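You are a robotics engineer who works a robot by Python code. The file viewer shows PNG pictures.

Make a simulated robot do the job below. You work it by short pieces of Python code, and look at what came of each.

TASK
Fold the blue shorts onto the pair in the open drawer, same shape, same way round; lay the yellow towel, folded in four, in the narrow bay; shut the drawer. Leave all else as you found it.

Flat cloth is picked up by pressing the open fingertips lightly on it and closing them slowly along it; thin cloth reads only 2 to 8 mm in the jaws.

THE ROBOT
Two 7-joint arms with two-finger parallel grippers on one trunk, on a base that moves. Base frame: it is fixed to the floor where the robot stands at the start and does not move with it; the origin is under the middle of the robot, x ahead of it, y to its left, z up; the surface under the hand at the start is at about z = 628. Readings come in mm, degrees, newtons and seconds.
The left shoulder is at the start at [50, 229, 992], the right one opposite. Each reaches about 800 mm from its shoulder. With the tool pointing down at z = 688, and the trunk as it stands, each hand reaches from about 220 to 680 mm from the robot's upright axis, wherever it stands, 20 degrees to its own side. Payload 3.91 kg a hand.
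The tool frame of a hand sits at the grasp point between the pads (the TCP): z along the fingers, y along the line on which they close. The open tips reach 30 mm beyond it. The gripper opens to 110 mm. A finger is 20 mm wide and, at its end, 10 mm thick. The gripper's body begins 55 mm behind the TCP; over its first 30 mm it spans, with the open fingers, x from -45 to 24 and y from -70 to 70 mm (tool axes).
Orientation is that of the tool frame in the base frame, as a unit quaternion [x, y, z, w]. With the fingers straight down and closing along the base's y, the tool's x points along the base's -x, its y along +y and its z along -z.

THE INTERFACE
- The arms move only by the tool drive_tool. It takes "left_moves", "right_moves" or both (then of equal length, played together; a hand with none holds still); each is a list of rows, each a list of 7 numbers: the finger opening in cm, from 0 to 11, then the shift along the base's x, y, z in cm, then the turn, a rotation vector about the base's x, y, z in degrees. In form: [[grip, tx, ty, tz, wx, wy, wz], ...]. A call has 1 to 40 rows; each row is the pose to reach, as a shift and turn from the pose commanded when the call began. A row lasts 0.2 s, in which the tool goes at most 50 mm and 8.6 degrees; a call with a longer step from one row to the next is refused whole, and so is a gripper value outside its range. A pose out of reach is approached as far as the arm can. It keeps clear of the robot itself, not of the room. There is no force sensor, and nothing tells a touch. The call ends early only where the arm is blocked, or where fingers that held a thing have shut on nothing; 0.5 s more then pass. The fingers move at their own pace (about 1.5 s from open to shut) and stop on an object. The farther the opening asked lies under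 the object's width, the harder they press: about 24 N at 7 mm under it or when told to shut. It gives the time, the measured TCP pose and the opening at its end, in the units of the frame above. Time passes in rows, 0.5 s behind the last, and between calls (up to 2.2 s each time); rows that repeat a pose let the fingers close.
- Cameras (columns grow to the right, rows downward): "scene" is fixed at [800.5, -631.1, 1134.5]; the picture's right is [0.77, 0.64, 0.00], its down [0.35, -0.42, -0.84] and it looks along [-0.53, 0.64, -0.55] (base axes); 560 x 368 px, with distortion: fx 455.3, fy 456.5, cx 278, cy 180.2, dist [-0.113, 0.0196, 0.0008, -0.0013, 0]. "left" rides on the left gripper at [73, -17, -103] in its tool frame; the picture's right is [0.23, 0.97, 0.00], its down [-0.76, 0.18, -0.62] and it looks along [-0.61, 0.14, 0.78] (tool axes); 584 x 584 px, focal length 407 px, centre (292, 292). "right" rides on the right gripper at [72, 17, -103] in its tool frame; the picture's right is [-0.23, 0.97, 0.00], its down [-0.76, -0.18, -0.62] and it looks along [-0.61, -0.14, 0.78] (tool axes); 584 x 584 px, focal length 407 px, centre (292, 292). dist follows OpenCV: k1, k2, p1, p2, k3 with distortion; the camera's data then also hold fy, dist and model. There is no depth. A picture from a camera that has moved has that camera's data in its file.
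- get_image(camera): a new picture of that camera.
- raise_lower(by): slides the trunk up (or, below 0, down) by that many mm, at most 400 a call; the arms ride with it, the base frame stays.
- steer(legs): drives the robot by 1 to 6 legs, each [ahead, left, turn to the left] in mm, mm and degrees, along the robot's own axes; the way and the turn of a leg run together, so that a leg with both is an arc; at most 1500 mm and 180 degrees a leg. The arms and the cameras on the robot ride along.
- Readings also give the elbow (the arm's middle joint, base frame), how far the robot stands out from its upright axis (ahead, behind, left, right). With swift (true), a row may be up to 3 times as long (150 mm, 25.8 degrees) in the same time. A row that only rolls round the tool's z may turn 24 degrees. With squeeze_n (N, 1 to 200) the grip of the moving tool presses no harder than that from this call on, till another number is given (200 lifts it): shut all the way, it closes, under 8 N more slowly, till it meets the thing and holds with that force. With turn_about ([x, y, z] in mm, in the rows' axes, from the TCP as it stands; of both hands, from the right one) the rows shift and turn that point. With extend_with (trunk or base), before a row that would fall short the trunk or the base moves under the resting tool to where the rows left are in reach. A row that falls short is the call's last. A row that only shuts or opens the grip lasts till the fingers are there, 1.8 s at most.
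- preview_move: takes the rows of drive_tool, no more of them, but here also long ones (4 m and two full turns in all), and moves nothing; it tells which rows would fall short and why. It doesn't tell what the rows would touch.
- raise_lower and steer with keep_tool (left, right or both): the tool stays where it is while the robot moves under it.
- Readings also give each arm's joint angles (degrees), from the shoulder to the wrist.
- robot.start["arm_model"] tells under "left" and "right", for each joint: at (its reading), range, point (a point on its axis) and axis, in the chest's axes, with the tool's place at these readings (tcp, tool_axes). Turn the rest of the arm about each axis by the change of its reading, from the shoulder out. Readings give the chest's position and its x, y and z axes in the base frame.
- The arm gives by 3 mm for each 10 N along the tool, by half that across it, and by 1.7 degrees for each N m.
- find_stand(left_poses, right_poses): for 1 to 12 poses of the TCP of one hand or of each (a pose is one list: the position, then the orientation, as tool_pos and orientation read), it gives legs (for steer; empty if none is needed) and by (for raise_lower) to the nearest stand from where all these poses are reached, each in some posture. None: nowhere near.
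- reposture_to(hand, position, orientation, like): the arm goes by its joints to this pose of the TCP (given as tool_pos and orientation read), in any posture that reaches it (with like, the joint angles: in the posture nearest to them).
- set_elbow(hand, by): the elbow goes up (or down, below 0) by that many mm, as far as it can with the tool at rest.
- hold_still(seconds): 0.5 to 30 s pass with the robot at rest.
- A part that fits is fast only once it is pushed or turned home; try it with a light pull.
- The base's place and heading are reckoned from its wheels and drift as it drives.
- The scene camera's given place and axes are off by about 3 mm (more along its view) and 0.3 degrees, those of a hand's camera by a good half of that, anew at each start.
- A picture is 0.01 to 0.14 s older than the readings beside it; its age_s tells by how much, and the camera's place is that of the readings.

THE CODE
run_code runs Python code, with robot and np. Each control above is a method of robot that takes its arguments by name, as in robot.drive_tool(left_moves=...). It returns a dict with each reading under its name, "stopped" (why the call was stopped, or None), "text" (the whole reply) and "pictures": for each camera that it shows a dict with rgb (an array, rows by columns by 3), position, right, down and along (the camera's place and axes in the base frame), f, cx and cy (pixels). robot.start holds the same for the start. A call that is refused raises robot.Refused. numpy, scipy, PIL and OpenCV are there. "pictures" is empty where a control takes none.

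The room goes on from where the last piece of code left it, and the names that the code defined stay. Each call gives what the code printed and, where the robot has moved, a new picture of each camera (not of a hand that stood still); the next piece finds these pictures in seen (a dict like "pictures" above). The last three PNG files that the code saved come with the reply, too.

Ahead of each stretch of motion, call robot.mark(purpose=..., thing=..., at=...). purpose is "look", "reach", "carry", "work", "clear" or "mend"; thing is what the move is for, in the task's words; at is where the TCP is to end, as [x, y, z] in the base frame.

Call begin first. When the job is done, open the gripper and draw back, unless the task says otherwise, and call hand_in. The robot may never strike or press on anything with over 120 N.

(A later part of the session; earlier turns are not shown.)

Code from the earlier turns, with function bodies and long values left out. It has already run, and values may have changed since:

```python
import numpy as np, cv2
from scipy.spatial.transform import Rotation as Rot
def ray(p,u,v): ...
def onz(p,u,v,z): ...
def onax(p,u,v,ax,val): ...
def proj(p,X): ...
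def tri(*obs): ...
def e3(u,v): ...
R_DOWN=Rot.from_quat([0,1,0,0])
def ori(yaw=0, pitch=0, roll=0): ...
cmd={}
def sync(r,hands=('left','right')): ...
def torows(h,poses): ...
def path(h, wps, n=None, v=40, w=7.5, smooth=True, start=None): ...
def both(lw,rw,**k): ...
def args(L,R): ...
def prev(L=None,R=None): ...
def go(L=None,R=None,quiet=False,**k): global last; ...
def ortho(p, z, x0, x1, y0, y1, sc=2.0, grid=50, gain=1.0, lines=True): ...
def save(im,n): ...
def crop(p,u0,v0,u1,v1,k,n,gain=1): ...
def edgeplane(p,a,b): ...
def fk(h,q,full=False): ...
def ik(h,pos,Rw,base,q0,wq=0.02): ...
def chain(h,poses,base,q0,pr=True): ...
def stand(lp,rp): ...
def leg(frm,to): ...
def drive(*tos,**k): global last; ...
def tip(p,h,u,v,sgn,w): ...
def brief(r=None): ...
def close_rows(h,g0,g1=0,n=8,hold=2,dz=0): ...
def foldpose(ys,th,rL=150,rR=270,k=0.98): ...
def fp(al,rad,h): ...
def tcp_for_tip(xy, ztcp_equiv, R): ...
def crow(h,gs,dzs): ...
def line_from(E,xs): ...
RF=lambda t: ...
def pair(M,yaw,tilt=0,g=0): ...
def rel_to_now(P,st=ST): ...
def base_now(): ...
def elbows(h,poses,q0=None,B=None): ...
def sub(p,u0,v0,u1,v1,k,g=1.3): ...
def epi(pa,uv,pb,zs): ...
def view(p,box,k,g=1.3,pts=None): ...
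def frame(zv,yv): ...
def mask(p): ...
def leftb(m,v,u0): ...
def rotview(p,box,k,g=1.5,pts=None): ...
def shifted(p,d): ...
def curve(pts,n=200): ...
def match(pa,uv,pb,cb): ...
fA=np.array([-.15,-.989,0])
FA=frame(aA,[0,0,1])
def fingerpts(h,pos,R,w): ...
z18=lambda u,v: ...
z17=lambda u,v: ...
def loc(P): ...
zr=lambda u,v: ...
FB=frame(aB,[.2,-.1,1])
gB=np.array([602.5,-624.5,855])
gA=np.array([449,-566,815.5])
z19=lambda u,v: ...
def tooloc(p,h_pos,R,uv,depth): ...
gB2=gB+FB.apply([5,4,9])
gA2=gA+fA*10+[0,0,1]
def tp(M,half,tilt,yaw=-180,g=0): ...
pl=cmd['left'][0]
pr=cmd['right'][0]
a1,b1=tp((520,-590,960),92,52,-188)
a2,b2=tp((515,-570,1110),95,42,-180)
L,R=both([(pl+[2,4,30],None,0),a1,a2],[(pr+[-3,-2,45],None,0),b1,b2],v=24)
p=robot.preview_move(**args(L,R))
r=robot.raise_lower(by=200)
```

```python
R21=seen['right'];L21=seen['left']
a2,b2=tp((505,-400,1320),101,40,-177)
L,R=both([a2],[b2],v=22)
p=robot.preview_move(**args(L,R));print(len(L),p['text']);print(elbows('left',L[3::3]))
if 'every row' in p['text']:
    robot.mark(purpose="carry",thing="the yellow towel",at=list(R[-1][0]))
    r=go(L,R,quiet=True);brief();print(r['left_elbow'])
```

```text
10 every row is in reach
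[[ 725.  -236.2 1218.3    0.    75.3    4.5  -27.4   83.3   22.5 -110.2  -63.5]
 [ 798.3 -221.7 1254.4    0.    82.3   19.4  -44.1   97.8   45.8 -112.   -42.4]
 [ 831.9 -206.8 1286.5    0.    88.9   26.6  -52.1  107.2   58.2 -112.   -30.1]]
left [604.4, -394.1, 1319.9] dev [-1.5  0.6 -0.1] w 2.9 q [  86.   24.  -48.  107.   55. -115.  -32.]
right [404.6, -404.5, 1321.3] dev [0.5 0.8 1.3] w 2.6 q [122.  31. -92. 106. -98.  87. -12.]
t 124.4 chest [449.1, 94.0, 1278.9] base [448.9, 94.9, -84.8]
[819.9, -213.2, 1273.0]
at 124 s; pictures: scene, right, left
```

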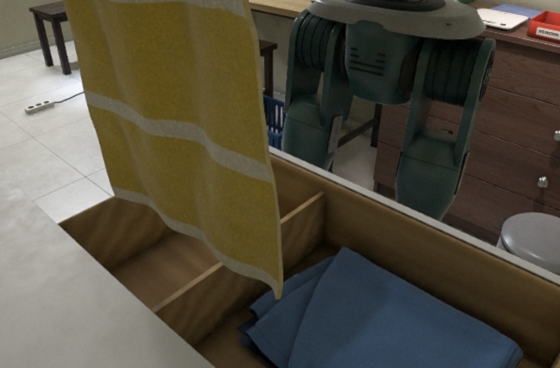

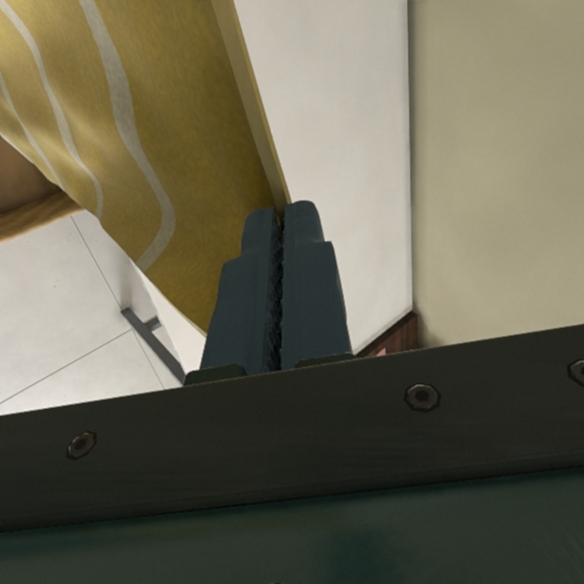

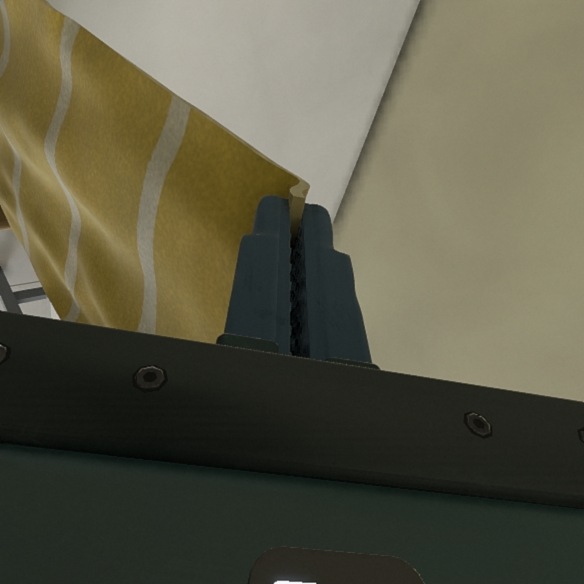

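```python
R22=seen['right'];L22=seen['left'];S22=seen['scene']
for yy in (-440,-455,-470):
    print(yy,[onax(S22,u,v,1,yy) for u,v in[(280,297),(273,183),(248,15)]],[onax(S22,u,v,1,yy) for u,v in[(113,194),(87,104)]])
for xx in (590,): print([onax(S22,u,v,0,xx) for u,v in[(280,297),(273,183),(248,15)]])
Dn=np.array([-22,-24,0.])
print('edge stripes',tri((S22,248,15),(shifted(L22,Dn),66,14)),tri((S22,273,183),(shifted(L22,Dn),5,-25)))
print([onax(L22,u,v,0,612) for u,v in[(303,188),(192,103),(172,92),(80,25),(66,16)]])
print([onax(L22,u,v,1,-427) for u,v in[(192,103),(172,92),(80,25),(66,16)]])
print([onax(R22,u,v,1,-425) for u,v in[(143,270),(135,262),(101,218)]])
crop(S22,40,0,320,320,4,'a.png',1.6)
```

```text
-440 [array([ 644.1, -440. ,  863.9]), array([ 637.7, -440. ,  968.2]), array([ 620.1, -440. , 1074.1])] [array([ 412.2, -440. ,  858.8]), array([ 401.4, -440. ,  960. ])]
-455 [array([ 656.4, -455. ,  885.2]), array([ 650.5, -455. ,  981.3]), array([ 634.2, -455. , 1078.8])] [array([ 442.6, -455. ,  880.4]), array([ 432.7, -455. ,  973.7])]
-470 [array([ 668.6, -470. ,  906.4]), array([ 663.3, -470. ,  994.3]), array([ 648.4, -470. , 1083.6])] [array([ 473.1, -470. ,  902. ]), array([ 464. , -470. ,  987.4])]
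[array([ 590. , -373.9,  770.4]), array([ 590. , -384. ,  919.5]), array([ 590. , -408.1, 1064. ])]
edge stripes (array([ 604.3, -429.2, 1071.1]), [4.2, 4.2]) (array([ 608.8, -421.3,  949.3]), [10.2, 10.2])
[array([ 612. , -427.9, 1284.6]), array([ 612. , -431.8, 1188.5]), array([ 612. , -428.6, 1172.5]), array([ 612., -429., 1032.]), array([ 612. , -427.5, 1007.1])]
[array([ 614.4, -427. , 1196.5]), array([ 612.8, -427. , 1175.5]), array([ 613., -427., 1038.]), array([ 612.3, -427. , 1008.7])]
[array([ 268.7, -425. ,  996.7]), array([ 271.3, -425. ,  975.4]), array([ 307.8, -425. ,  904.8])]
at 124 s; pictures: a.png
```

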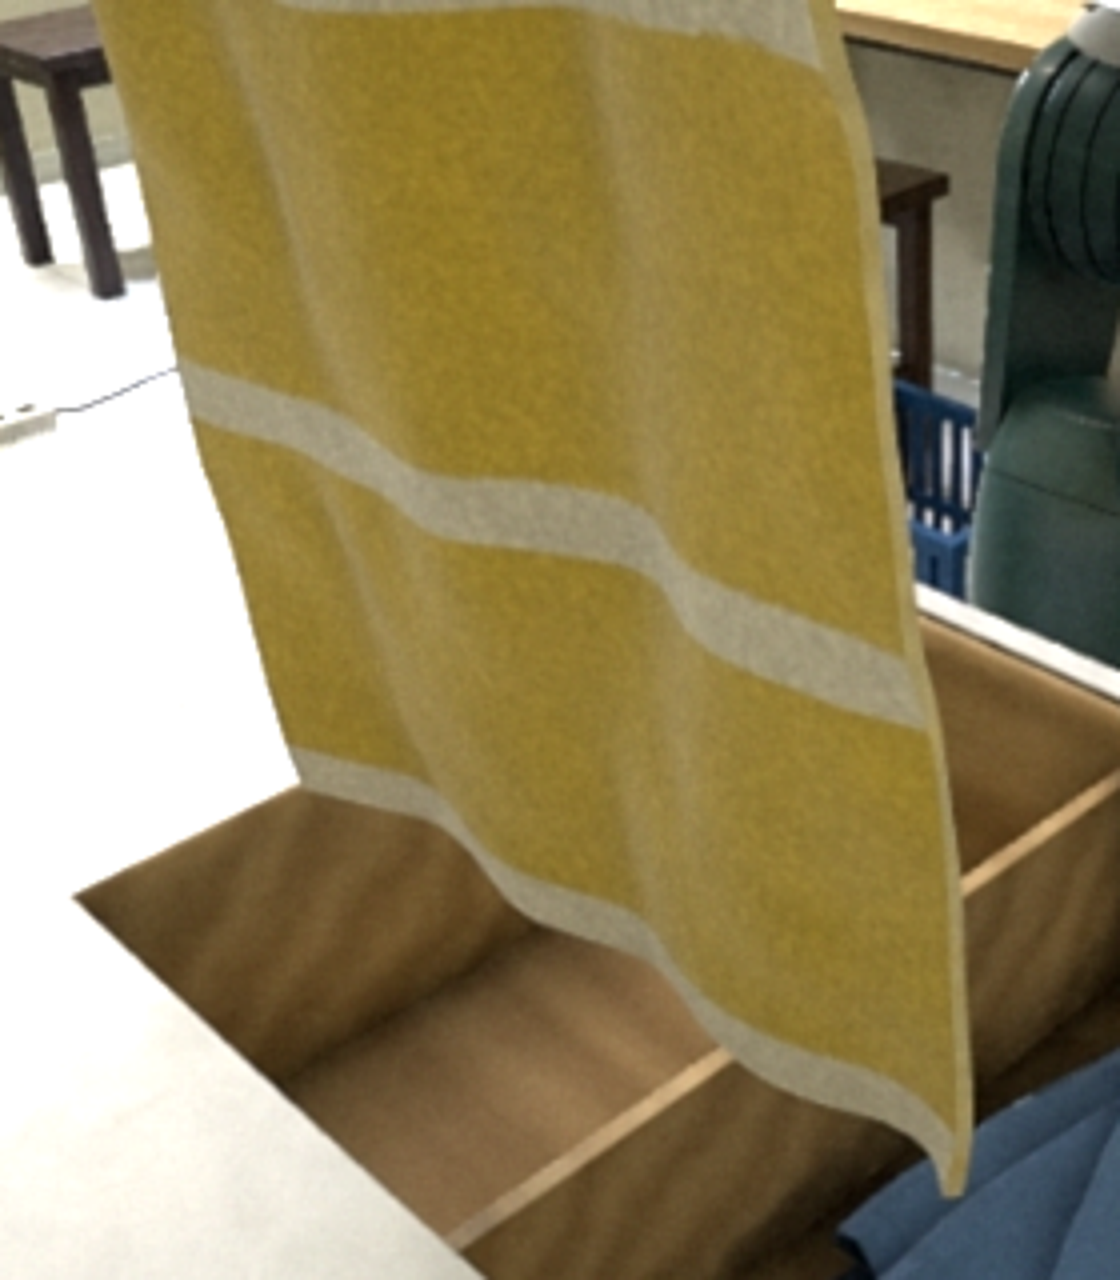

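```python
robot.mark(purpose="carry",thing="the yellow towel",at=[-105,-725,1321])
r=drive((85,135,-88),(-5,50,-90),(-5,-225,-91));cmd['left'][2]=cmd['right'][2]=0
```

```text
[[-62.8785138747294, -360.7109064462539, -3.200000000000003], [83.42057267103272, -91.47439115601266, -2.0], [274.99301914868835, 2.3998277214921595, -1.0]]
t: 131.2
left_tool_pos: [80.2, -731.6, 1319.3]
left_orientation: [0.94, -0.03, -0.012, 0.339]
left_width: 2.9
left_joint angles: [86.1, 24.1, -48.0, 107.0, 55.0, -115.5, -31.8]
left_elbow: [316.0, -578.1, 1272.0]
right_tool_pos: [-119.4, -717.9, 1320.8]
right_orientation: [0.939, -0.032, -0.009, 0.342]
right_width: 2.6
right_joint angles: [122.1, 30.8, -92.1, 106.3, -98.5, 87.1, -12.4]
right_elbow: [-394.0, -501.0, 1425.0]
trunk travel left (down, up): [-499.0, 4.0]
robot x, y, heading: [-16.0, -227.7, -91.7]
stands out: [530.0, 300.0, 410.0, 430.0]
chest position: [-14.8, -228.6, 1279.1]
chest axes: [[-0.0314, -0.9995, -0.0006], [0.9995, -0.0314, 0.0], [0.0, -0.0006, 1.0]]
at 131 s; pictures: scene, right, left
```

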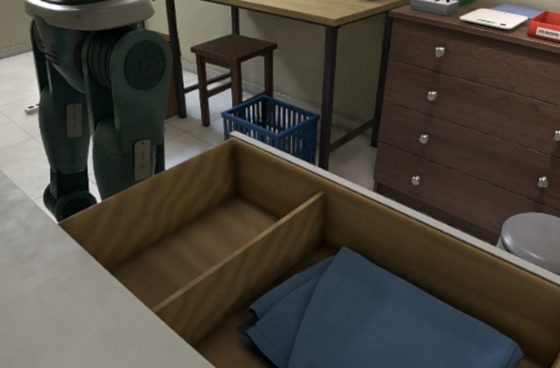

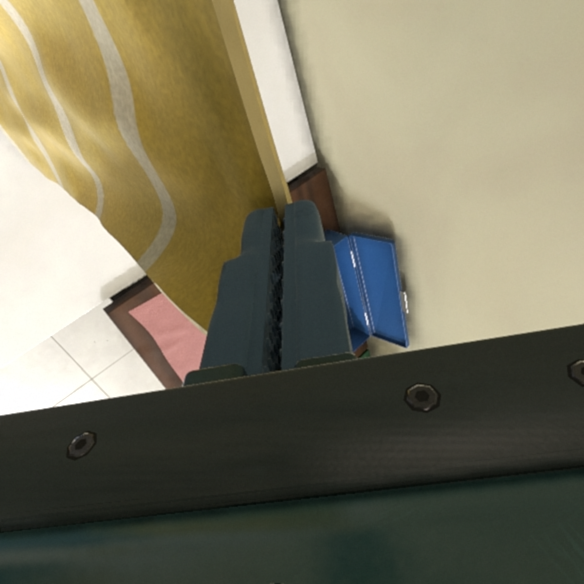

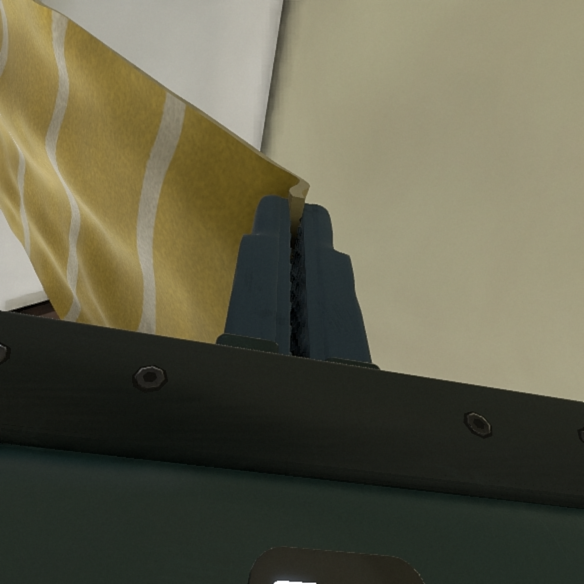

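```python
YW=-182;FW=np.array([-np.sin(np.radians(2)),-np.cos(np.radians(2)),0]);LF=np.array([-FW[1],FW[0],0])
O=np.array([10,-610,779.])
def tt(f,h,tilt,side=0,g=0,half=101):
    tip=O+FW*f+LF*side+[0,0,h];t=np.radians(tilt)
    return tp(tip-30*(FW*np.sin(t)+np.array([0,0,-np.cos(t)])),half,tilt,YW,g)
P1=[tt(10,505,25),tt(-45,488,15),tt(-45,465,15)]
P2=[tt(30,432,15),tt(160,380,18),tt(240,290,22),tt(285,205,28)]
P3=[tt(225,200,36),tt(135,158,45),tt(60,90,52),tt(28,48,55)]
for P in (P1,P1+P2,P1+P2+P3):
    L,R=both([a for a,b in P],[b for a,b in P],v=45);print(len(L),robot.preview_move(**args(L,R))['text'])
L,R=both([a for a,b in P1+P2+P3],[b for a,b in P1+P2+P3],v=45)
print(elbows('left',L[::3]));print(elbows('right',R[::3]))
```

```text
7 every row is in reach
17 every row is in reach
25 right hand would fall short: row 24, 25 (row 24: joint 3, 5 at its end (1 is at the shoulder); short by 27.0 mm and 2.0 degrees; another posture of the arm reaches the last pose; with extend_with the robot looks for a place from which the rows are in reach)
[[ 337.2 -569.3 1298.3    0.    91.6   28.4  -54.5  108.8   63.5 -112.   -26.4]
 [ 386.3 -531.3 1355.8    0.   105.6   38.9  -62.7  121.8   96.8 -112.    -7.5]
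 [ 391.1 -535.6 1324.4    0.    98.6   40.1  -66.4  122.2   96.4 -109.    -8.1]
 [ 373.  -550.6 1300.4    0.    93.5   36.3  -74.6  103.6   81.1  -99.4  -25.2]
 [ 343.2 -567.  1267.9    0.    87.    30.2  -80.7   85.4   70.1  -85.5  -36. ]
 [ 310.5 -574.1 1219.2    0.    77.9   23.7  -85.7   69.2   59.3  -67.   -39.8]
 [ 376.8 -528.1 1176.     0.    66.4   37.2  -87.7  102.3   30.   -68.7  -14. ]
 [ 397.  -479.7 1121.8    0.    50.6   41.4  -95.3  115.2   -2.4  -73.6    4.4]
 [ 388.4 -446.8 1080.2    0.    39.1   39.1 -102.5  110.   -24.4  -75.5   16.7]]
[[-394.3 -500.5 1427.3    0.   122.6   30.9  -91.4  107.7  -96.2   88.4  -11.4]
 [-385.2 -494.3 1444.6    0.   125.8   29.1  -85.4  116.2  -74.6   94.8   -1.6]
 [-386.3 -513.5 1414.1    0.   118.8   29.2  -89.7  115.6  -76.1   91.2   -3.1]
 [-367.1 -539.1 1380.     0.   110.9   25.2  -97.    97.5  -87.3   84.4  -17.8]
 [-335.6 -563.9 1333.8    0.   101.4   18.8 -102.5   79.5  -96.2   73.3  -27.2]
 [-299.2 -577.6 1270.6    0.    89.6   11.8 -107.9   62.8 -106.4   58.   -29.6]
 [-357.  -558.9 1239.4    0.    83.5   22.9 -109.8   97.2 -142.8   65.9    4.8]
 [-292.8 -577.5 1251.     0.    87.5    9.6 -138.4  109.4 -161.    75.2   46. ]
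 [-239.6 -568.2 1186.4    7.4   75.6   -0.5 -144.   103.3 -161.    86.9   55. ]]
at 134 s; pictures: scene
```

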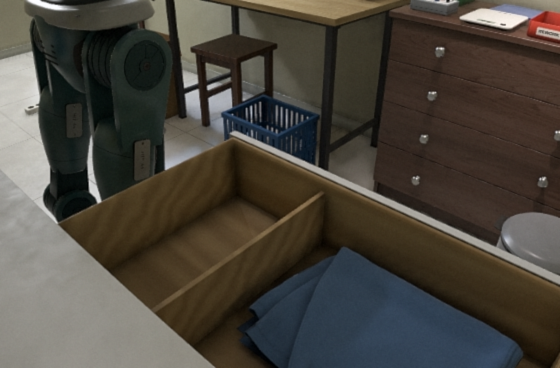

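```python
L,R=both([a for a,b in P1+P2],[b for a,b in P1+P2],v=45)
qL=elbows('left',L[::2]+L[-1:])[-1,4:];qR=elbows('right',R[::2]+R[-1:])[-1,4:]
b0=base_now()
for cz in (1279,1080):
  for te in (35,45):
    P=[tt(285,205,28),tt(225,200,30),tt(135,158,te-6),tt(60,90,te-2),tt(28,48,te),tt(5,15,te),tt(-40,40,te)]
    Bn=b0[:3]+(cz,)
    print(cz,te);print(elbows('left',[a for a,b in P],qL,Bn)[[0,-2,-1]]);print(elbows('right',[b for a,b in P],qR,Bn)[[0,-2,-1]])
```

```text
1279 35
[[ 305.8 -574.8 1215.2    0.    77.2   22.8  -87.    67.    58.6  -64.3  -39.8]
 [ 387.8 -467.6 1098.5    0.    45.5   39.1 -103.1  110.4    2.1  -70.     9.2]
 [ 400.3 -455.2 1098.9    0.    43.5   41.9 -104.7  120.6   -1.4  -77.8   11. ]]
[[-295.  -578.  1263.1    0.    88.2   11.  -108.1   60.8 -107.5   56.6  -29.8]
 [-302.6 -557.3 1170.8    0.    72.    11.7 -135.6  104.7 -161.    71.    41.1]
 [-296.1 -560.6 1176.6    0.    73.3   10.3 -137.2  114.5 -161.    79.7   46.2]]
1279 45
[[ 305.8 -574.8 1215.2    0.    77.2   22.8  -87.    67.    58.6  -64.3  -39.8]
 [ 385.6 -452.8 1082.6    0.    40.7   38.5 -104.6  109.1  -13.9  -72.7   15.6]
 [ 397.6 -439.3 1082.5    0.    38.4   41.1 -106.4  118.7  -17.5  -80.5   15.6]]
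[[-295.  -578.  1263.1    0.    88.2   11.  -108.1   60.8 -107.5   56.6  -29.8]
 [-252.3 -564.5 1175.1    3.9   73.4    1.9 -144.   102.6 -161.    78.7   53.1]
 [-246.3 -564.8 1175.8    3.8   73.6    0.8 -144.   112.1 -161.    88.2   56.8]]
1080 35
[[ 303.9 -580.9 1109.2    0.    95.    22.4  -79.3   67.2   69.9  -83.1  -46.3]
 [ 414.5 -507.1  998.7    0.    69.9   45.8  -96.7  138.8   30.   -89.9    5.2]
 [ 386.  -531.2 1002.4   22.5   72.5   39.2  -94.7  141.    39.9 -101.    10.2]]
[[-300.4 -567.2 1158.8    0.   105.4   12.2  -98.7   61.   -95.6   74.3  -39.2]
 [-358.5 -561.1 1078.3    0.    91.4   23.  -115.5  131.7 -138.6   85.9   28.2]
 [-344.6 -566.1 1084.6    0.    92.4   20.4 -112.6  140.1 -134.9   94.1   34.7]]
1080 45
[[ 303.9 -580.9 1109.2    0.    95.    22.4  -79.3   67.2   69.9  -83.1  -46.3]
 [ 412.1 -501.6  980.2    0.9   65.6   45.1 -101.3  141.    12.4  -93.4    8.7]
 [ 359.2 -536.9  971.6   32.    67.2   33.3 -101.8  141.    19.7 -110.7   15. ]]
[[-300.4 -567.2 1158.8    0.   105.4   12.2  -98.7   61.   -95.6   74.3  -39.2]
 [-344.5 -565.3 1056.9    0.    87.4   20.2 -119.2  133.8 -152.1   94.8   33.8]
 [-317.2 -573.6 1065.5    2.4   89.    15.  -117.6  141.  -146.4  104.1   40.8]]
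at 134 s; pictures: none, as the robot has not moved
```

```python
O=np.array([10,-655,779.])
P1=[tt(-10,505,26),tt(-68,486,17),tt(-66,466,16)]
P2=[tt(20,434,17),tt(155,382,25),tt(238,292,34),tt(283,208,42)]
P3=[tt(225,200,40),tt(135,158,38),tt(60,90,37),tt(28,48,37),tt(8,16,37)]
L,R=both([a for a,b in P1+P2+P3],[b for a,b in P1+P2+P3],v=45);print(len(L),robot.preview_move(**args(L,R))['text'])
La,Ra=both([a for a,b in P1],[b for a,b in P1],v=24)
Lb=path('left',[a for a,b in P2],n=20,start=La[-1]);Rb=path('right',[b for a,b in P2],n=20,start=Ra[-1])
L=La+Lb;R=Ra+Rb;p=robot.preview_move(**args(L,R));print(len(L),p['text'])
if 'every row' in p['text']:
    robot.mark(purpose="work",thing="the yellow towel",at=list(R[-1][0]))
    r=go(L,R,quiet=True);brief()
```

```text
25 every row is in reach
30 every row is in reach
left [99.8, -919.7, 1009.2] dev [-2.   1.6 -0.1] w 2.9 q [ 78.  22. -94.  66.  47. -51. -29.]
right [-98.2, -913.8, 1009.7] dev [1.9 0.4 0.4] w 2.6 q [  86.   10. -108.   59. -125.   48.  -20.]
t 143.2 chest [-14.7, -228.6, 1275.8] base [-16.0, -228.1, -91.7]
at 143 s; pictures: scene, right, left
```

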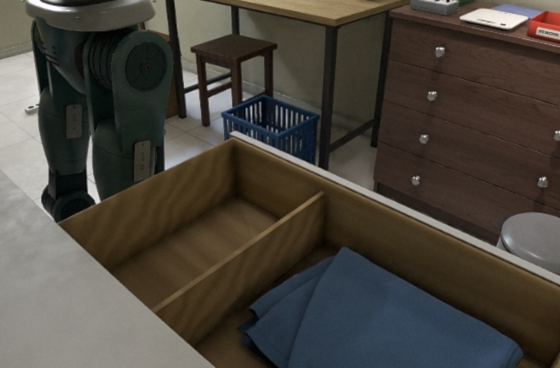

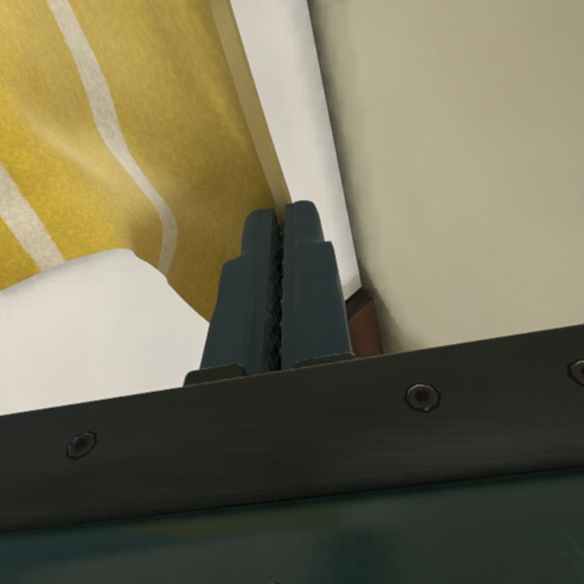

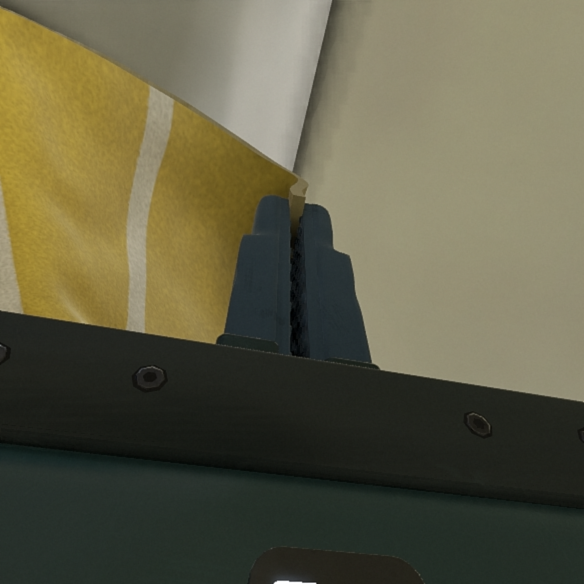

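```python
R23=seen['right'];L23=seen['left']
print('R',[onz(R23,u,v,786) for u,v in[(0,292),(42,272),(65,260),(0,218),(0,160)]],'L',[onz(L23,u,v,786) for u,v in[(0,182),(22,312)]])
P3=[tt(225,200,40),tt(135,158,38),tt(70,100,37)]
L,R=both([a for a,b in P3],[b for a,b in P3],v=24)
robot.mark(purpose="work",thing="the yellow towel",at=list(R[-1][0]))
r=go(L,R,quiet=True);brief()
```

```text
R [array([-141.9, -827.3,  786. ]), array([-144.1, -855. ,  786. ]), array([-144.8, -871.7,  786. ]), array([-100.5, -855.7,  786. ]), array([ -70.9, -876. ,  786. ])] L [array([  25. , -883.7,  786. ]), array([ -86.7, -875.1,  786. ])]
left [108.1, -709.6, 904.0] dev [-1.   0.8  1. ] w 2.9 q [  64.   38. -102.  107.   21.  -66.    1.]
right [-91.3, -703.0, 903.8] dev [1.5 0.4 0.8] w 2.6 q [  77.   21. -117.  101. -151.   67.   17.]
t 146.3 chest [-14.8, -228.5, 1279.3] base [-16.0, -228.1, -91.7]
at 146 s; pictures: scene, right, left
```

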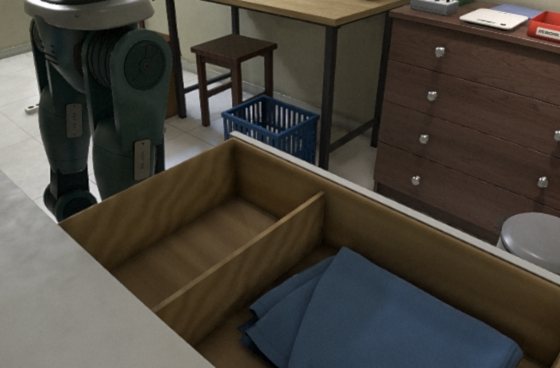

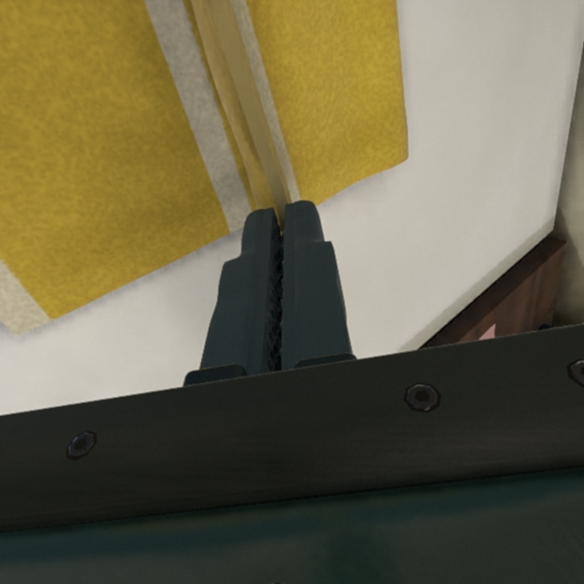

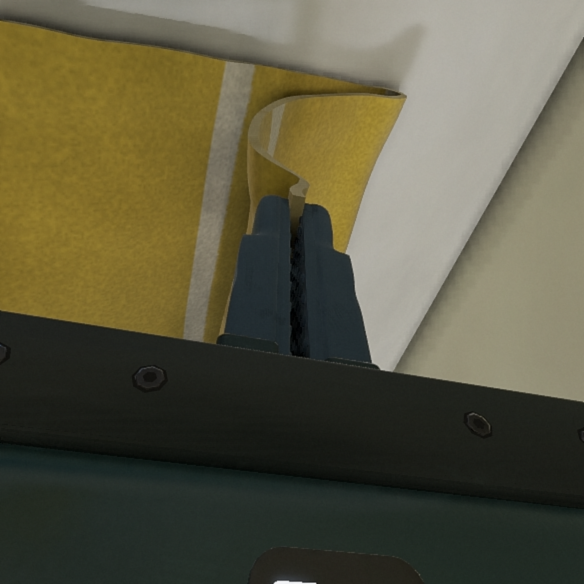

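```python
R24=seen['right'];L24=seen['left']
save(np.hstack([ortho(L24,785,-60,180,-950,-550,2.6,gain=1.5),ortho(R24,785,-220,20,-950,-550,2.6,gain=1.3)]),'a.png')
print('tail corner R',onz(R24,17,335,785),onz(R24,52,320,785),'stripe3',onz(R24,231,234,785),'fold R',onz(R24,408,158,792),onz(R24,397,0,792))
print('L edge',onz(L24,0,21,785),onz(L24,225,61,785),onz(L24,253,65,785),'fold',onz(L24,405,96,792),onz(L24,349,250,792))
```

```text
tail corner R [-119.9 -608.7  785. ] [-122.3 -624.8  785. ] stripe3 [-132.7 -730.7  785. ] fold R [-150.5 -879.8  792. ] [ -51.8 -882.3  792. ]
L edge [ 144.3 -661.4  785. ] [ 136.5 -751.2  785. ] [ 135.5 -767.4  785. ] fold [ 124.  -888.9  792. ] [  -4.  -886.6  792. ]
at 146 s; pictures: a.png
```

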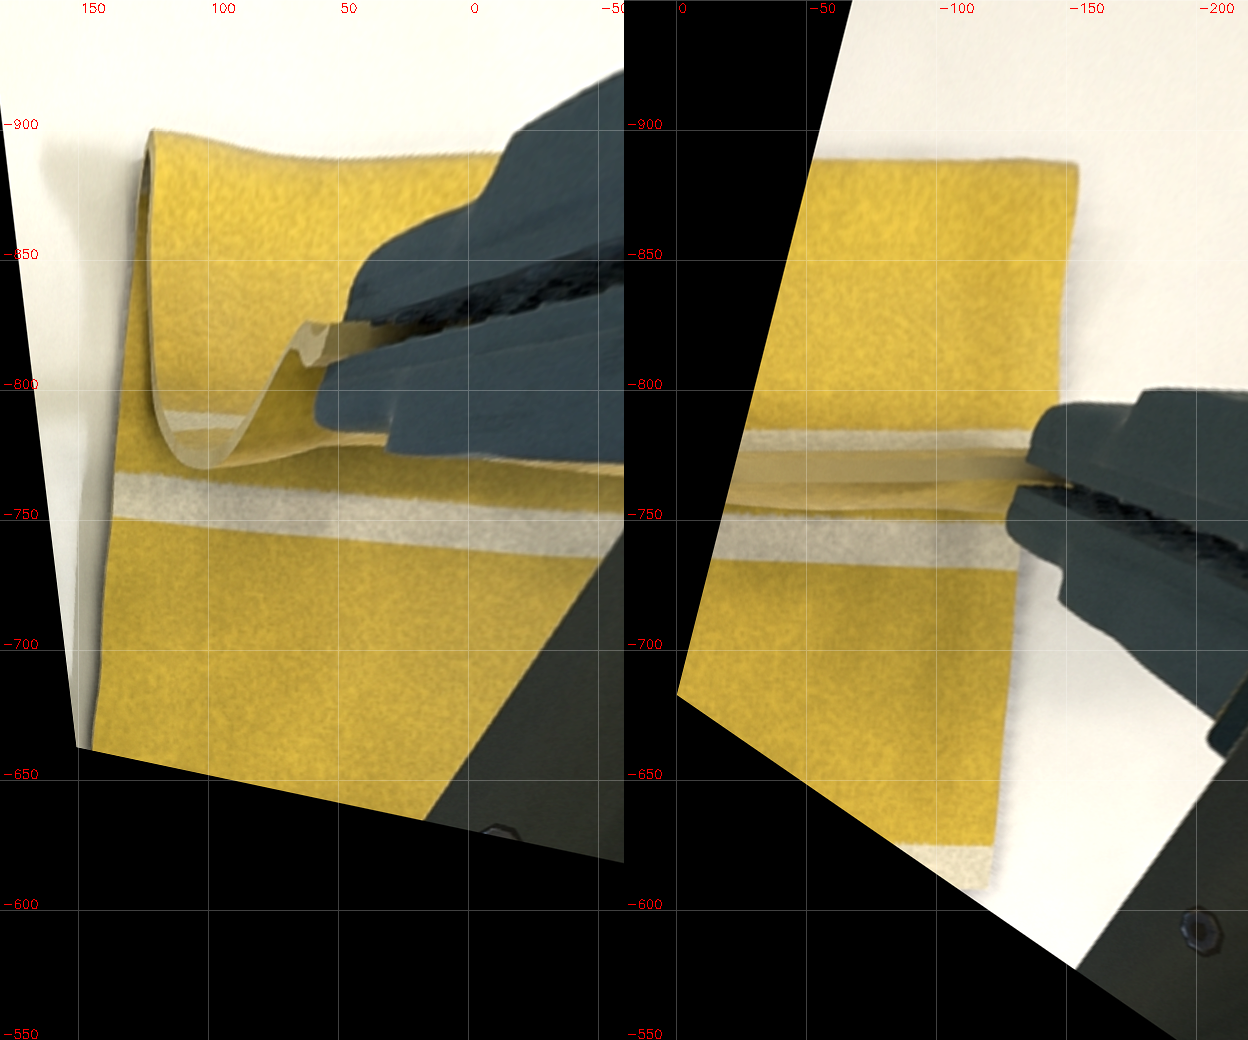

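```python
YW=-184.7;a_=np.radians(4.7);FW=np.array([-np.sin(a_),-np.cos(a_),0]);LF=np.array([-FW[1],FW[0],0]);O=np.array([36.5,-621,779.])
P4=[tt(62,72,35,-5),tt(28,42,34,-3),tt(13,19,33,0)]
L,R=both([a for a,b in P4],[b for a,b in P4],v=17)
p=robot.preview_move(**args(L,R));print(len(L),p['text'],LF)
if 'every row' in p['text']:
    robot.mark(purpose="work",thing="the yellow towel",at=list(R[-1][0]))
    r=go(L,R,quiet=True);brief()
```

```text
10 every row is in reach [ 1.  -0.1  0. ]
left [135.7, -625.5, 824.2] dev [-1.7  0.4  1. ] w 2.9 q [  53.   43. -108.  110.    8.  -62.    7.]
right [-62.8, -609.3, 824.8] dev [1.1 0.1 1.6] w 2.6 q [  64.   14. -122.  100. -159.   74.   29.]
t 149.0 chest [-14.9, -228.4, 1278.4] base [-16.0, -228.1, -91.7]
at 149 s; pictures: scene, right, left
```

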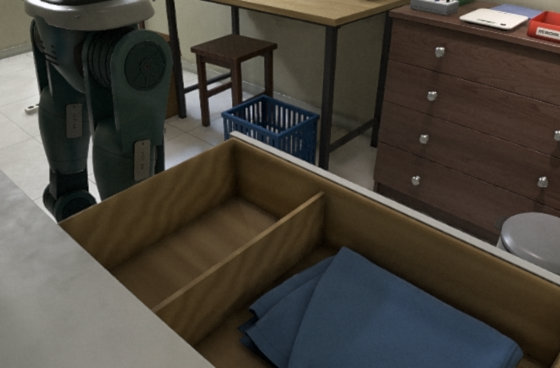

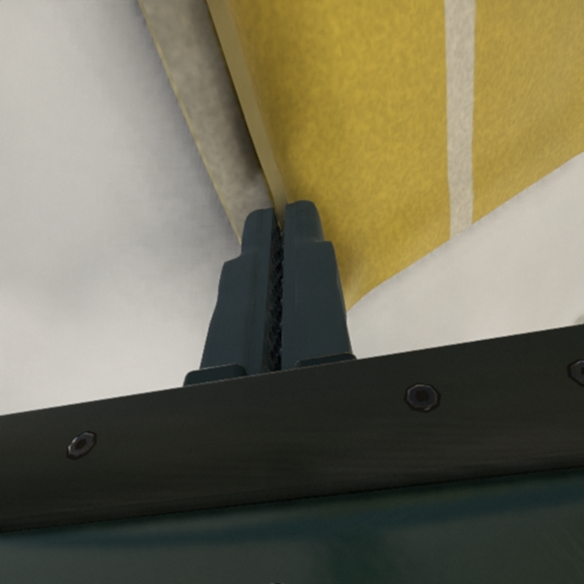

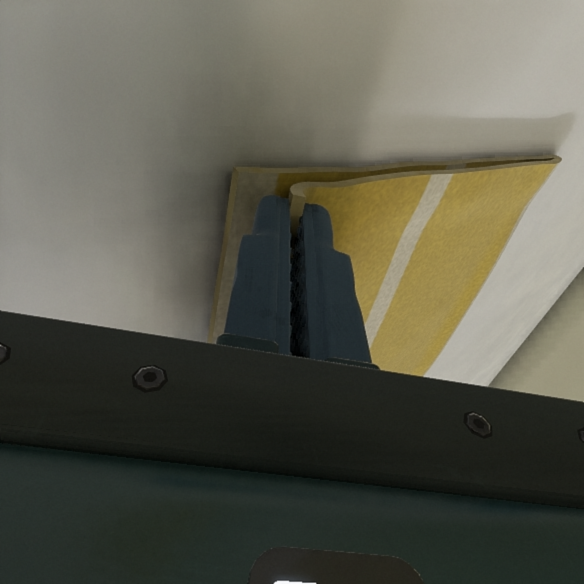

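```python
R25=seen['right'];L25=seen['left']
print('L tail corner',onz(L25,235,168,784),'top stripe',onz(L25,432,175,790),onz(L25,452,174,790),'fold',onz(L25,560,159,792))
print('R top stripe',onz(R25,450,239,790),onz(R25,472,225,790),'tail edge',onz(R25,138,0,784),onz(R25,238,238,784))
crop(L25,200,130,584,300,4,'a.png',1.5)
```

```text
L tail corner [ 150.  -625.6  784. ] top stripe [ 138.2 -729.2  790. ] [ 136.8 -745.3  790. ] fold [ 135.7 -851.4  792. ]
R top stripe [-131.3 -716.6  790. ] [-132.7 -734.3  790. ] tail edge [  14.1 -611.9  784. ] [ -64.8 -609.   784. ]
at 149 s; pictures: a.png
```

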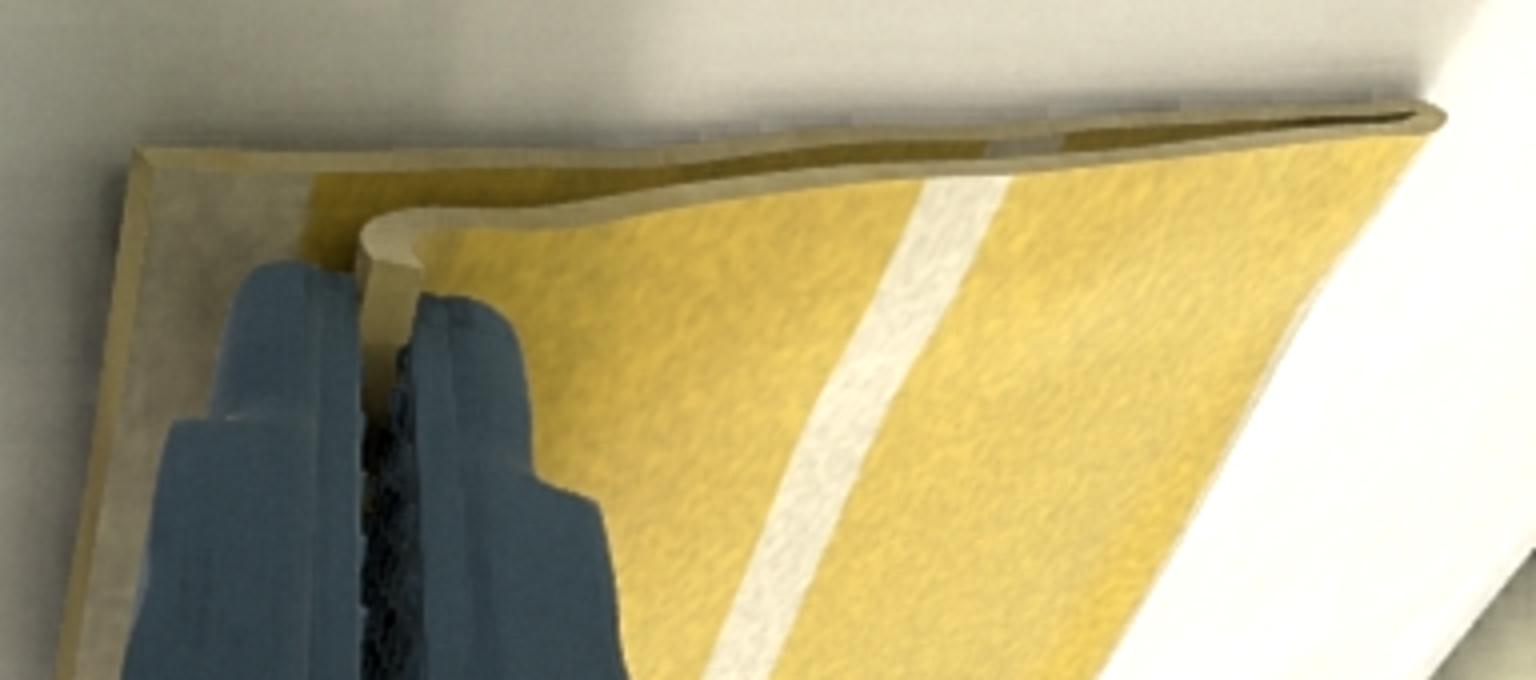

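```python
PR=[tt(8,18,33,1),tt(8,18,33,1,g=1.8),tt(-2,22,33,1,g=2.0),tt(-16,34,33,1,g=2.4)]
L=[a for a,b in PR];R=[b for a,b in PR]
C0=np.array([15,-617,0.]);RLq=ori(-94.7,12);RRq=ori(-94.7,8)
gl=(C0+FW*30)[:2];gr=(C0+FW*207)[:2]
lh=tcp_for_tip(gl,1075,RLq);rh=tcp_for_tip(gr,1075,RRq)
La=path('left',[([135,-600,900],ori(-170,0,24),4),([70,-620,1040],ori(-115,9,6),6),(lh,RLq,6.5)],n=16,start=L[-1])
Ra=path('right',[([-65,-590,900],ori(-170,0,24),4),([-50,-740,1040],ori(-115,6,6),6),(rh,RRq,6.5)],n=16,start=R[-1])
p=robot.preview_move(**args(L+La,R+Ra));print(p['text'],lh,rh)
if 'every row' in p['text']:
    robot.mark(purpose="clear",thing="the yellow towel",at=list(Ra[1][0]))
    r=go(L+La[:2],R+Ra[:2],quiet=True) if False else None
    robot.mark(purpose="clear",thing="the yellow towel",at=list(rh))
    r=go(L+La,R+Ra,quiet=True);brief()
```

```text
every row is in reach [  13.1 -640.7 1076.4] [  -1.6 -819.1 1076.1]
left [13.1, -640.6, 1077.3] dev [0.  0.1 0.9] w 66.0 q [  74.   23.  -76.  112.   67. -101.   81.]
right [-1.4, -818.5, 1076.5] dev [0.2 0.6 0.4] w 66.0 q [  96.   -5. -107.   47.  -81.   77. -126.]
t 153.9 chest [-14.7, -228.5, 1279.3] base [-16.0, -228.1, -91.7]
at 154 s; pictures: scene, right, left
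```

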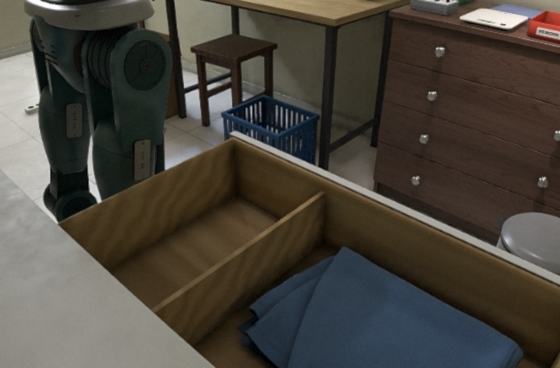

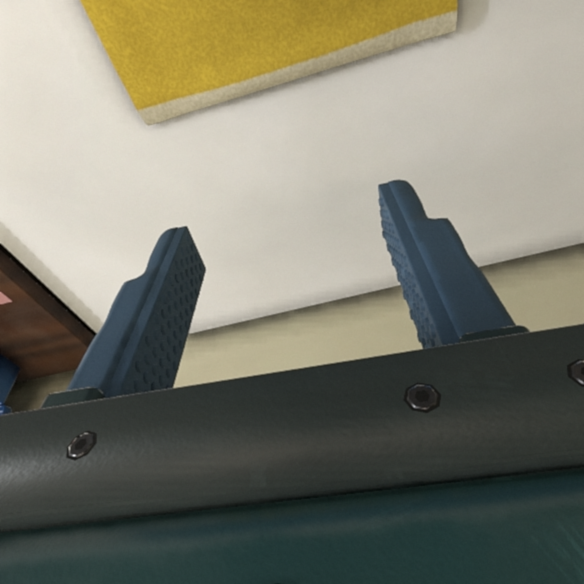

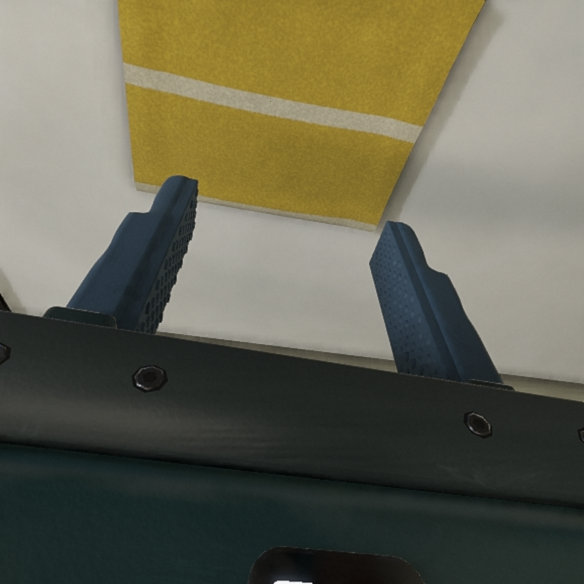

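```python
R26=seen['right'];L26=seen['left']
print('L',[onz(L26,u,v,790) for u,v in[(117,0),(123,70),(135,188),(378,228),(421,130),(486,0)]])
print('R',[onz(R26,u,v,790) for u,v in[(82,0),(148,124),(456,29),(458,0)]])
robot.mark(purpose="reach",thing="the yellow towel",at=[-1.6,-819,866])
r=robot.raise_lower(by=-210);last=r;sync(r);cmd['left'][2]=cmd['right'][2]=6.5;brief()
```

```text
L [array([-135.6, -666.3,  790. ]), array([-140. , -719.5,  790. ]), array([-148.5, -847.2,  790. ]), array([ 134.5, -855.2,  790. ]), array([ 137.5, -729.5,  790. ]), array([ 146. , -622.4,  790. ])]
R [array([-139. , -757.3,  790. ]), array([-143.4, -856.3,  790. ]), array([ 134.5, -865.5,  790. ]), array([ 136.4, -845.6,  790. ])]
left [13.2, -640.6, 867.8] dev [0. 0. 0.] w 66.0 q [  73.   23.  -75.  112.   67. -101.   80.]
right [-1.4, -818.7, 867.0] dev [0. 0. 0.] w 66.0 q [  96.   -5. -107.   46.  -80.   76. -126.]
t 157.2 chest [-14.8, -228.3, 1070.0] base [-16.0, -228.1, -91.7]
at 157 s; pictures: scene, right, left
```

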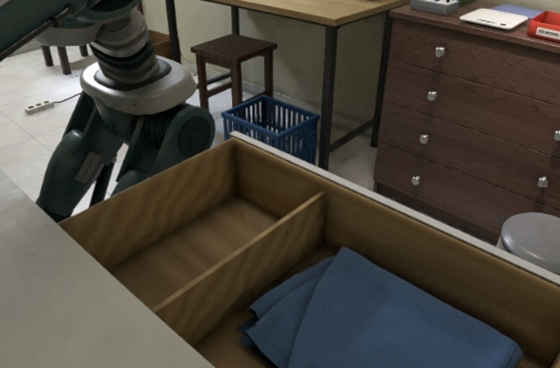

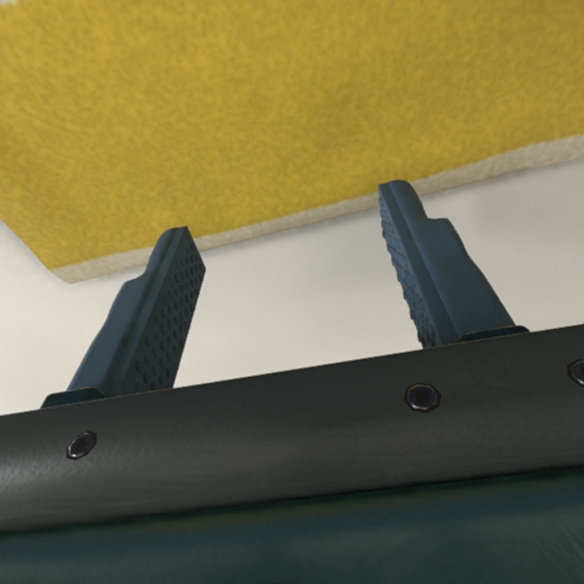

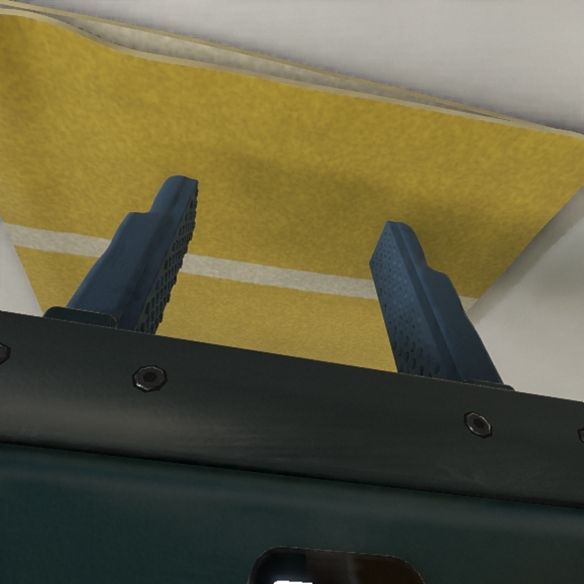

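```python
R27=seen['right'];L27=seen['left']
print('near edge',onz(L27,290,78,788),onz(L27,300,69,784))
RLq=ori(-92.6,11);RRq=ori(-92.6,7)
lg=tcp_for_tip((4.5,-648),813,RLq);rg=tcp_for_tip((-3.5,-825),811,RRq)
L,R=both([(lg+[0,0,22],RLq,7.4),(lg,RLq,7.4)],[(rg+[0,0,22],RRq,7.4),(rg,RRq,7.4)],v=15)
p=robot.preview_move(**args(L,R));print(p['text'])
if 'every row' in p['text']:
    robot.mark(purpose="reach",thing="the yellow towel",at=list(rg))
    r=go(L,R,quiet=True);brief()
```

```text
near edge [   4.6 -617.   788. ] [   8.1 -614.7  784. ]
every row is in reach
left [4.3, -642.2, 817.1] dev [-0.5  0.1  2.7] w 72.0 q [ 68.  22. -79. 109.  60. -97.  82.]
right [-3.1, -821.2, 814.8] dev [0.2 0.1 2.8] w 72.7 q [  90.   -7. -108.   42.  -82.   73. -130.]
t 158.8 chest [-14.7, -227.4, 1070.3] base [-16.0, -228.1, -91.7]
at 159 s; pictures: scene, right, left
```

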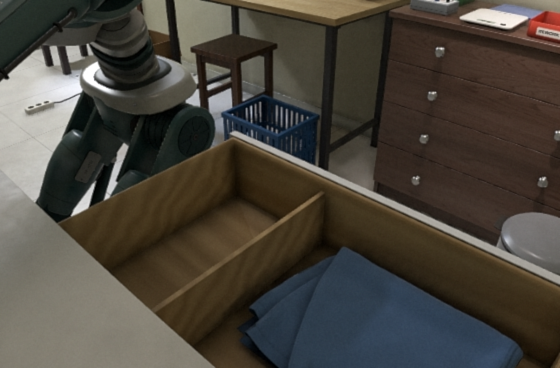

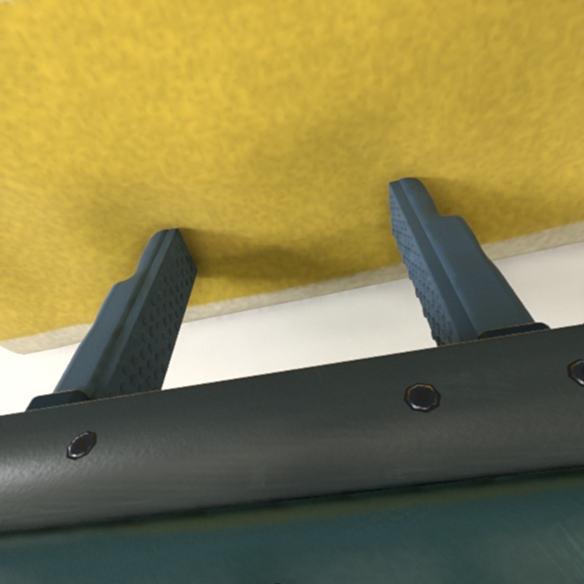

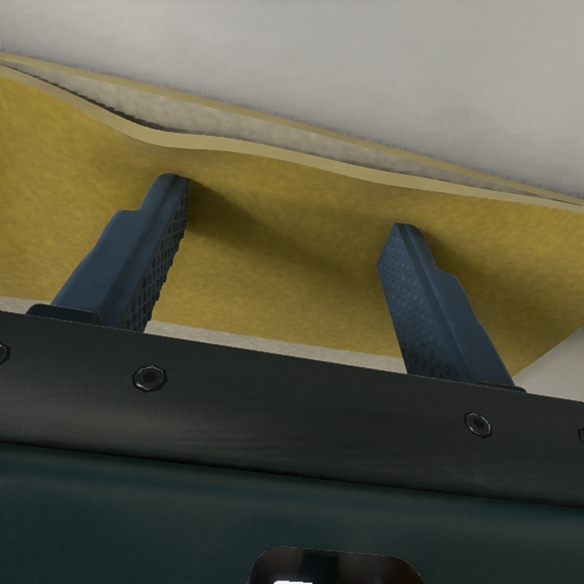

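```python
r=go(crow('left',[5.5,3.6,1.8,0],[.6,.8,1.2,1.8]),crow('right',[5.5,3.6,1.8,0],[.6,.8,1.2,1.8]),quiet=True);brief()
```

```text
left [4.7, -643.1, 817.8] dev [-0.1 -0.8  1.6] w 12.7 q [ 68.  22. -79. 109.  60. -97.  82.]
right [-2.5, -821.5, 816.6] dev [ 0.8 -0.2  2.8] w 9.8 q [  90.   -7. -108.   42.  -82.   73. -130.]
t 162.0 chest [-14.7, -227.6, 1070.1] base [-16.0, -228.1, -91.7]
at 162 s; pictures: scene, right, left
```

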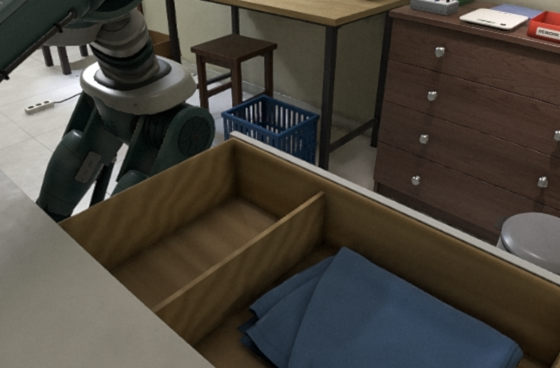

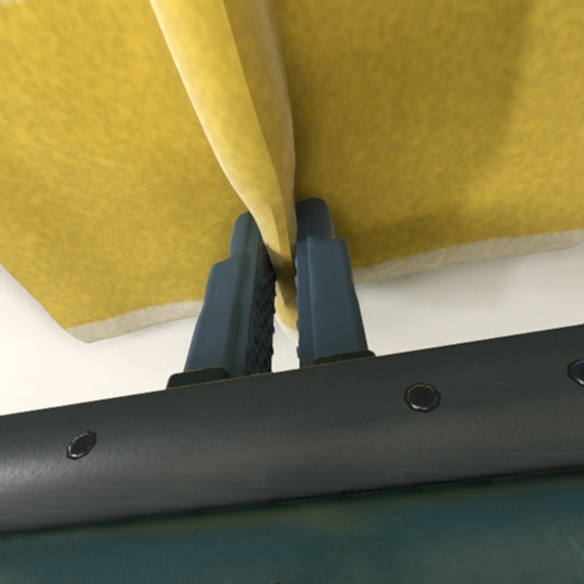

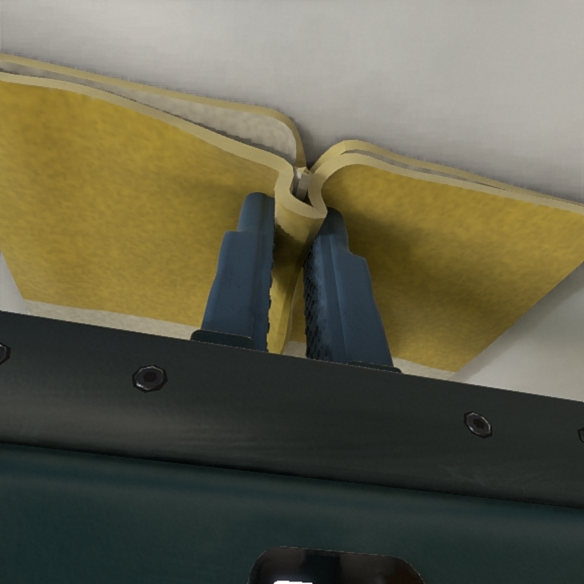

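```python
pl=cmd['left'][0].copy();pr=cmd['right'][0].copy();M0=(pl+pr)/2;HALF=np.linalg.norm((pl-pr)[:2])/2
def pair(M,yaw,tilt=0,g=0,pl_=11,pr_=7):
    Rz=Rot.from_euler('z',yaw,degrees=True);d=Rz.apply([HALF,0,0]);B_=Rz*Rot.from_euler('x',tilt,degrees=True)
    return (np.array(M)-d,B_*Rot.from_euler('y',-pl_,degrees=True)*R_DOWN,g),(np.array(M)+d,B_*Rot.from_euler('y',-pr_,degrees=True)*R_DOWN,g)
PP=[pair(M0+[0,4,45],-92.6),pair(M0+[0,18,125],-92.6,0,0,10,7),pair([30,-700,962],-105,0,0,9,6.5),pair([80,-680,965],-129,0,0,8,6),pair([125,-660,965],-153.5,0,0,7,6)]
L,R=both([a for a,b in PP],[b for a,b in PP],v=22,w=5.5)
p=robot.preview_move(**args(L,R));print(len(L),HALF,p['text'])
qL=elbows('left',L[::4]+L[-1:])[-1,4:];qR=elbows('right',R[::4]+R[-1:])[-1,4:]
Bn=(-15,-228,-30,1070)
Q=[pair((440,-306,950),-91.8,15,0,7,6),pair((455,-306,770),-91.8,20,0,7,6),pair((355,-306,698),-91.8,0,0,6,6)]
print(Q[1][0][1].apply([0,0,1]));print(elbows('left',[a for a,b in Q],qL,Bn));print(elbows('right',[b for a,b in Q],qR,Bn))
if 'every row' in p['text']:
    robot.mark(purpose="work",thing="the yellow towel",at=list(R[-1][0]))
    r=go(L,R,quiet=True);brief()
```

```text
20 89.62444411823779 every row is in reach
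[ 0.3 -0.1 -0.9]
[[ 414.8   89.1 1026.7    0.    71.3   60.1  -54.8  130.2   78.9 -104.2    0.6]
 [ 387.2  108.5  969.2    0.    49.9   61.5  -70.8  126.3   45.3  -80.7    1.3]
 [ 376.5   99.6  935.5    0.    41.3   57.3  -74.8  125.2   53.5  -77.     4.9]]
[[ 172.5 -575.1 1189.4    0.   113.8   -0.6 -107.2   82.4  -79.4   72.5  -36.9]
 [ 203.1 -562.7 1090.5    0.    95.7   -5.8 -120.8   79.  -100.8   55.2  -24.6]
 [ 198.4 -574.6 1051.4    0.    88.6   -3.5 -123.6   83.6  -91.    61.8  -29.7]]
left [204.9, -620.2, 964.6] dev [-0.3 -0.2 -0.4] w 8.6 q [  83.   61.  -65.  121.   97. -101.   -1.]
right [45.5, -699.2, 964.3] dev [ 0.7  0.8 -0.7] w 9.6 q [ 112.   -5. -105.   69.  -68.   87.  -49.]
t 166.4 chest [-14.9, -228.4, 1069.4] base [-16.0, -228.1, -91.7]
at 166 s; pictures: scene, right, left
```

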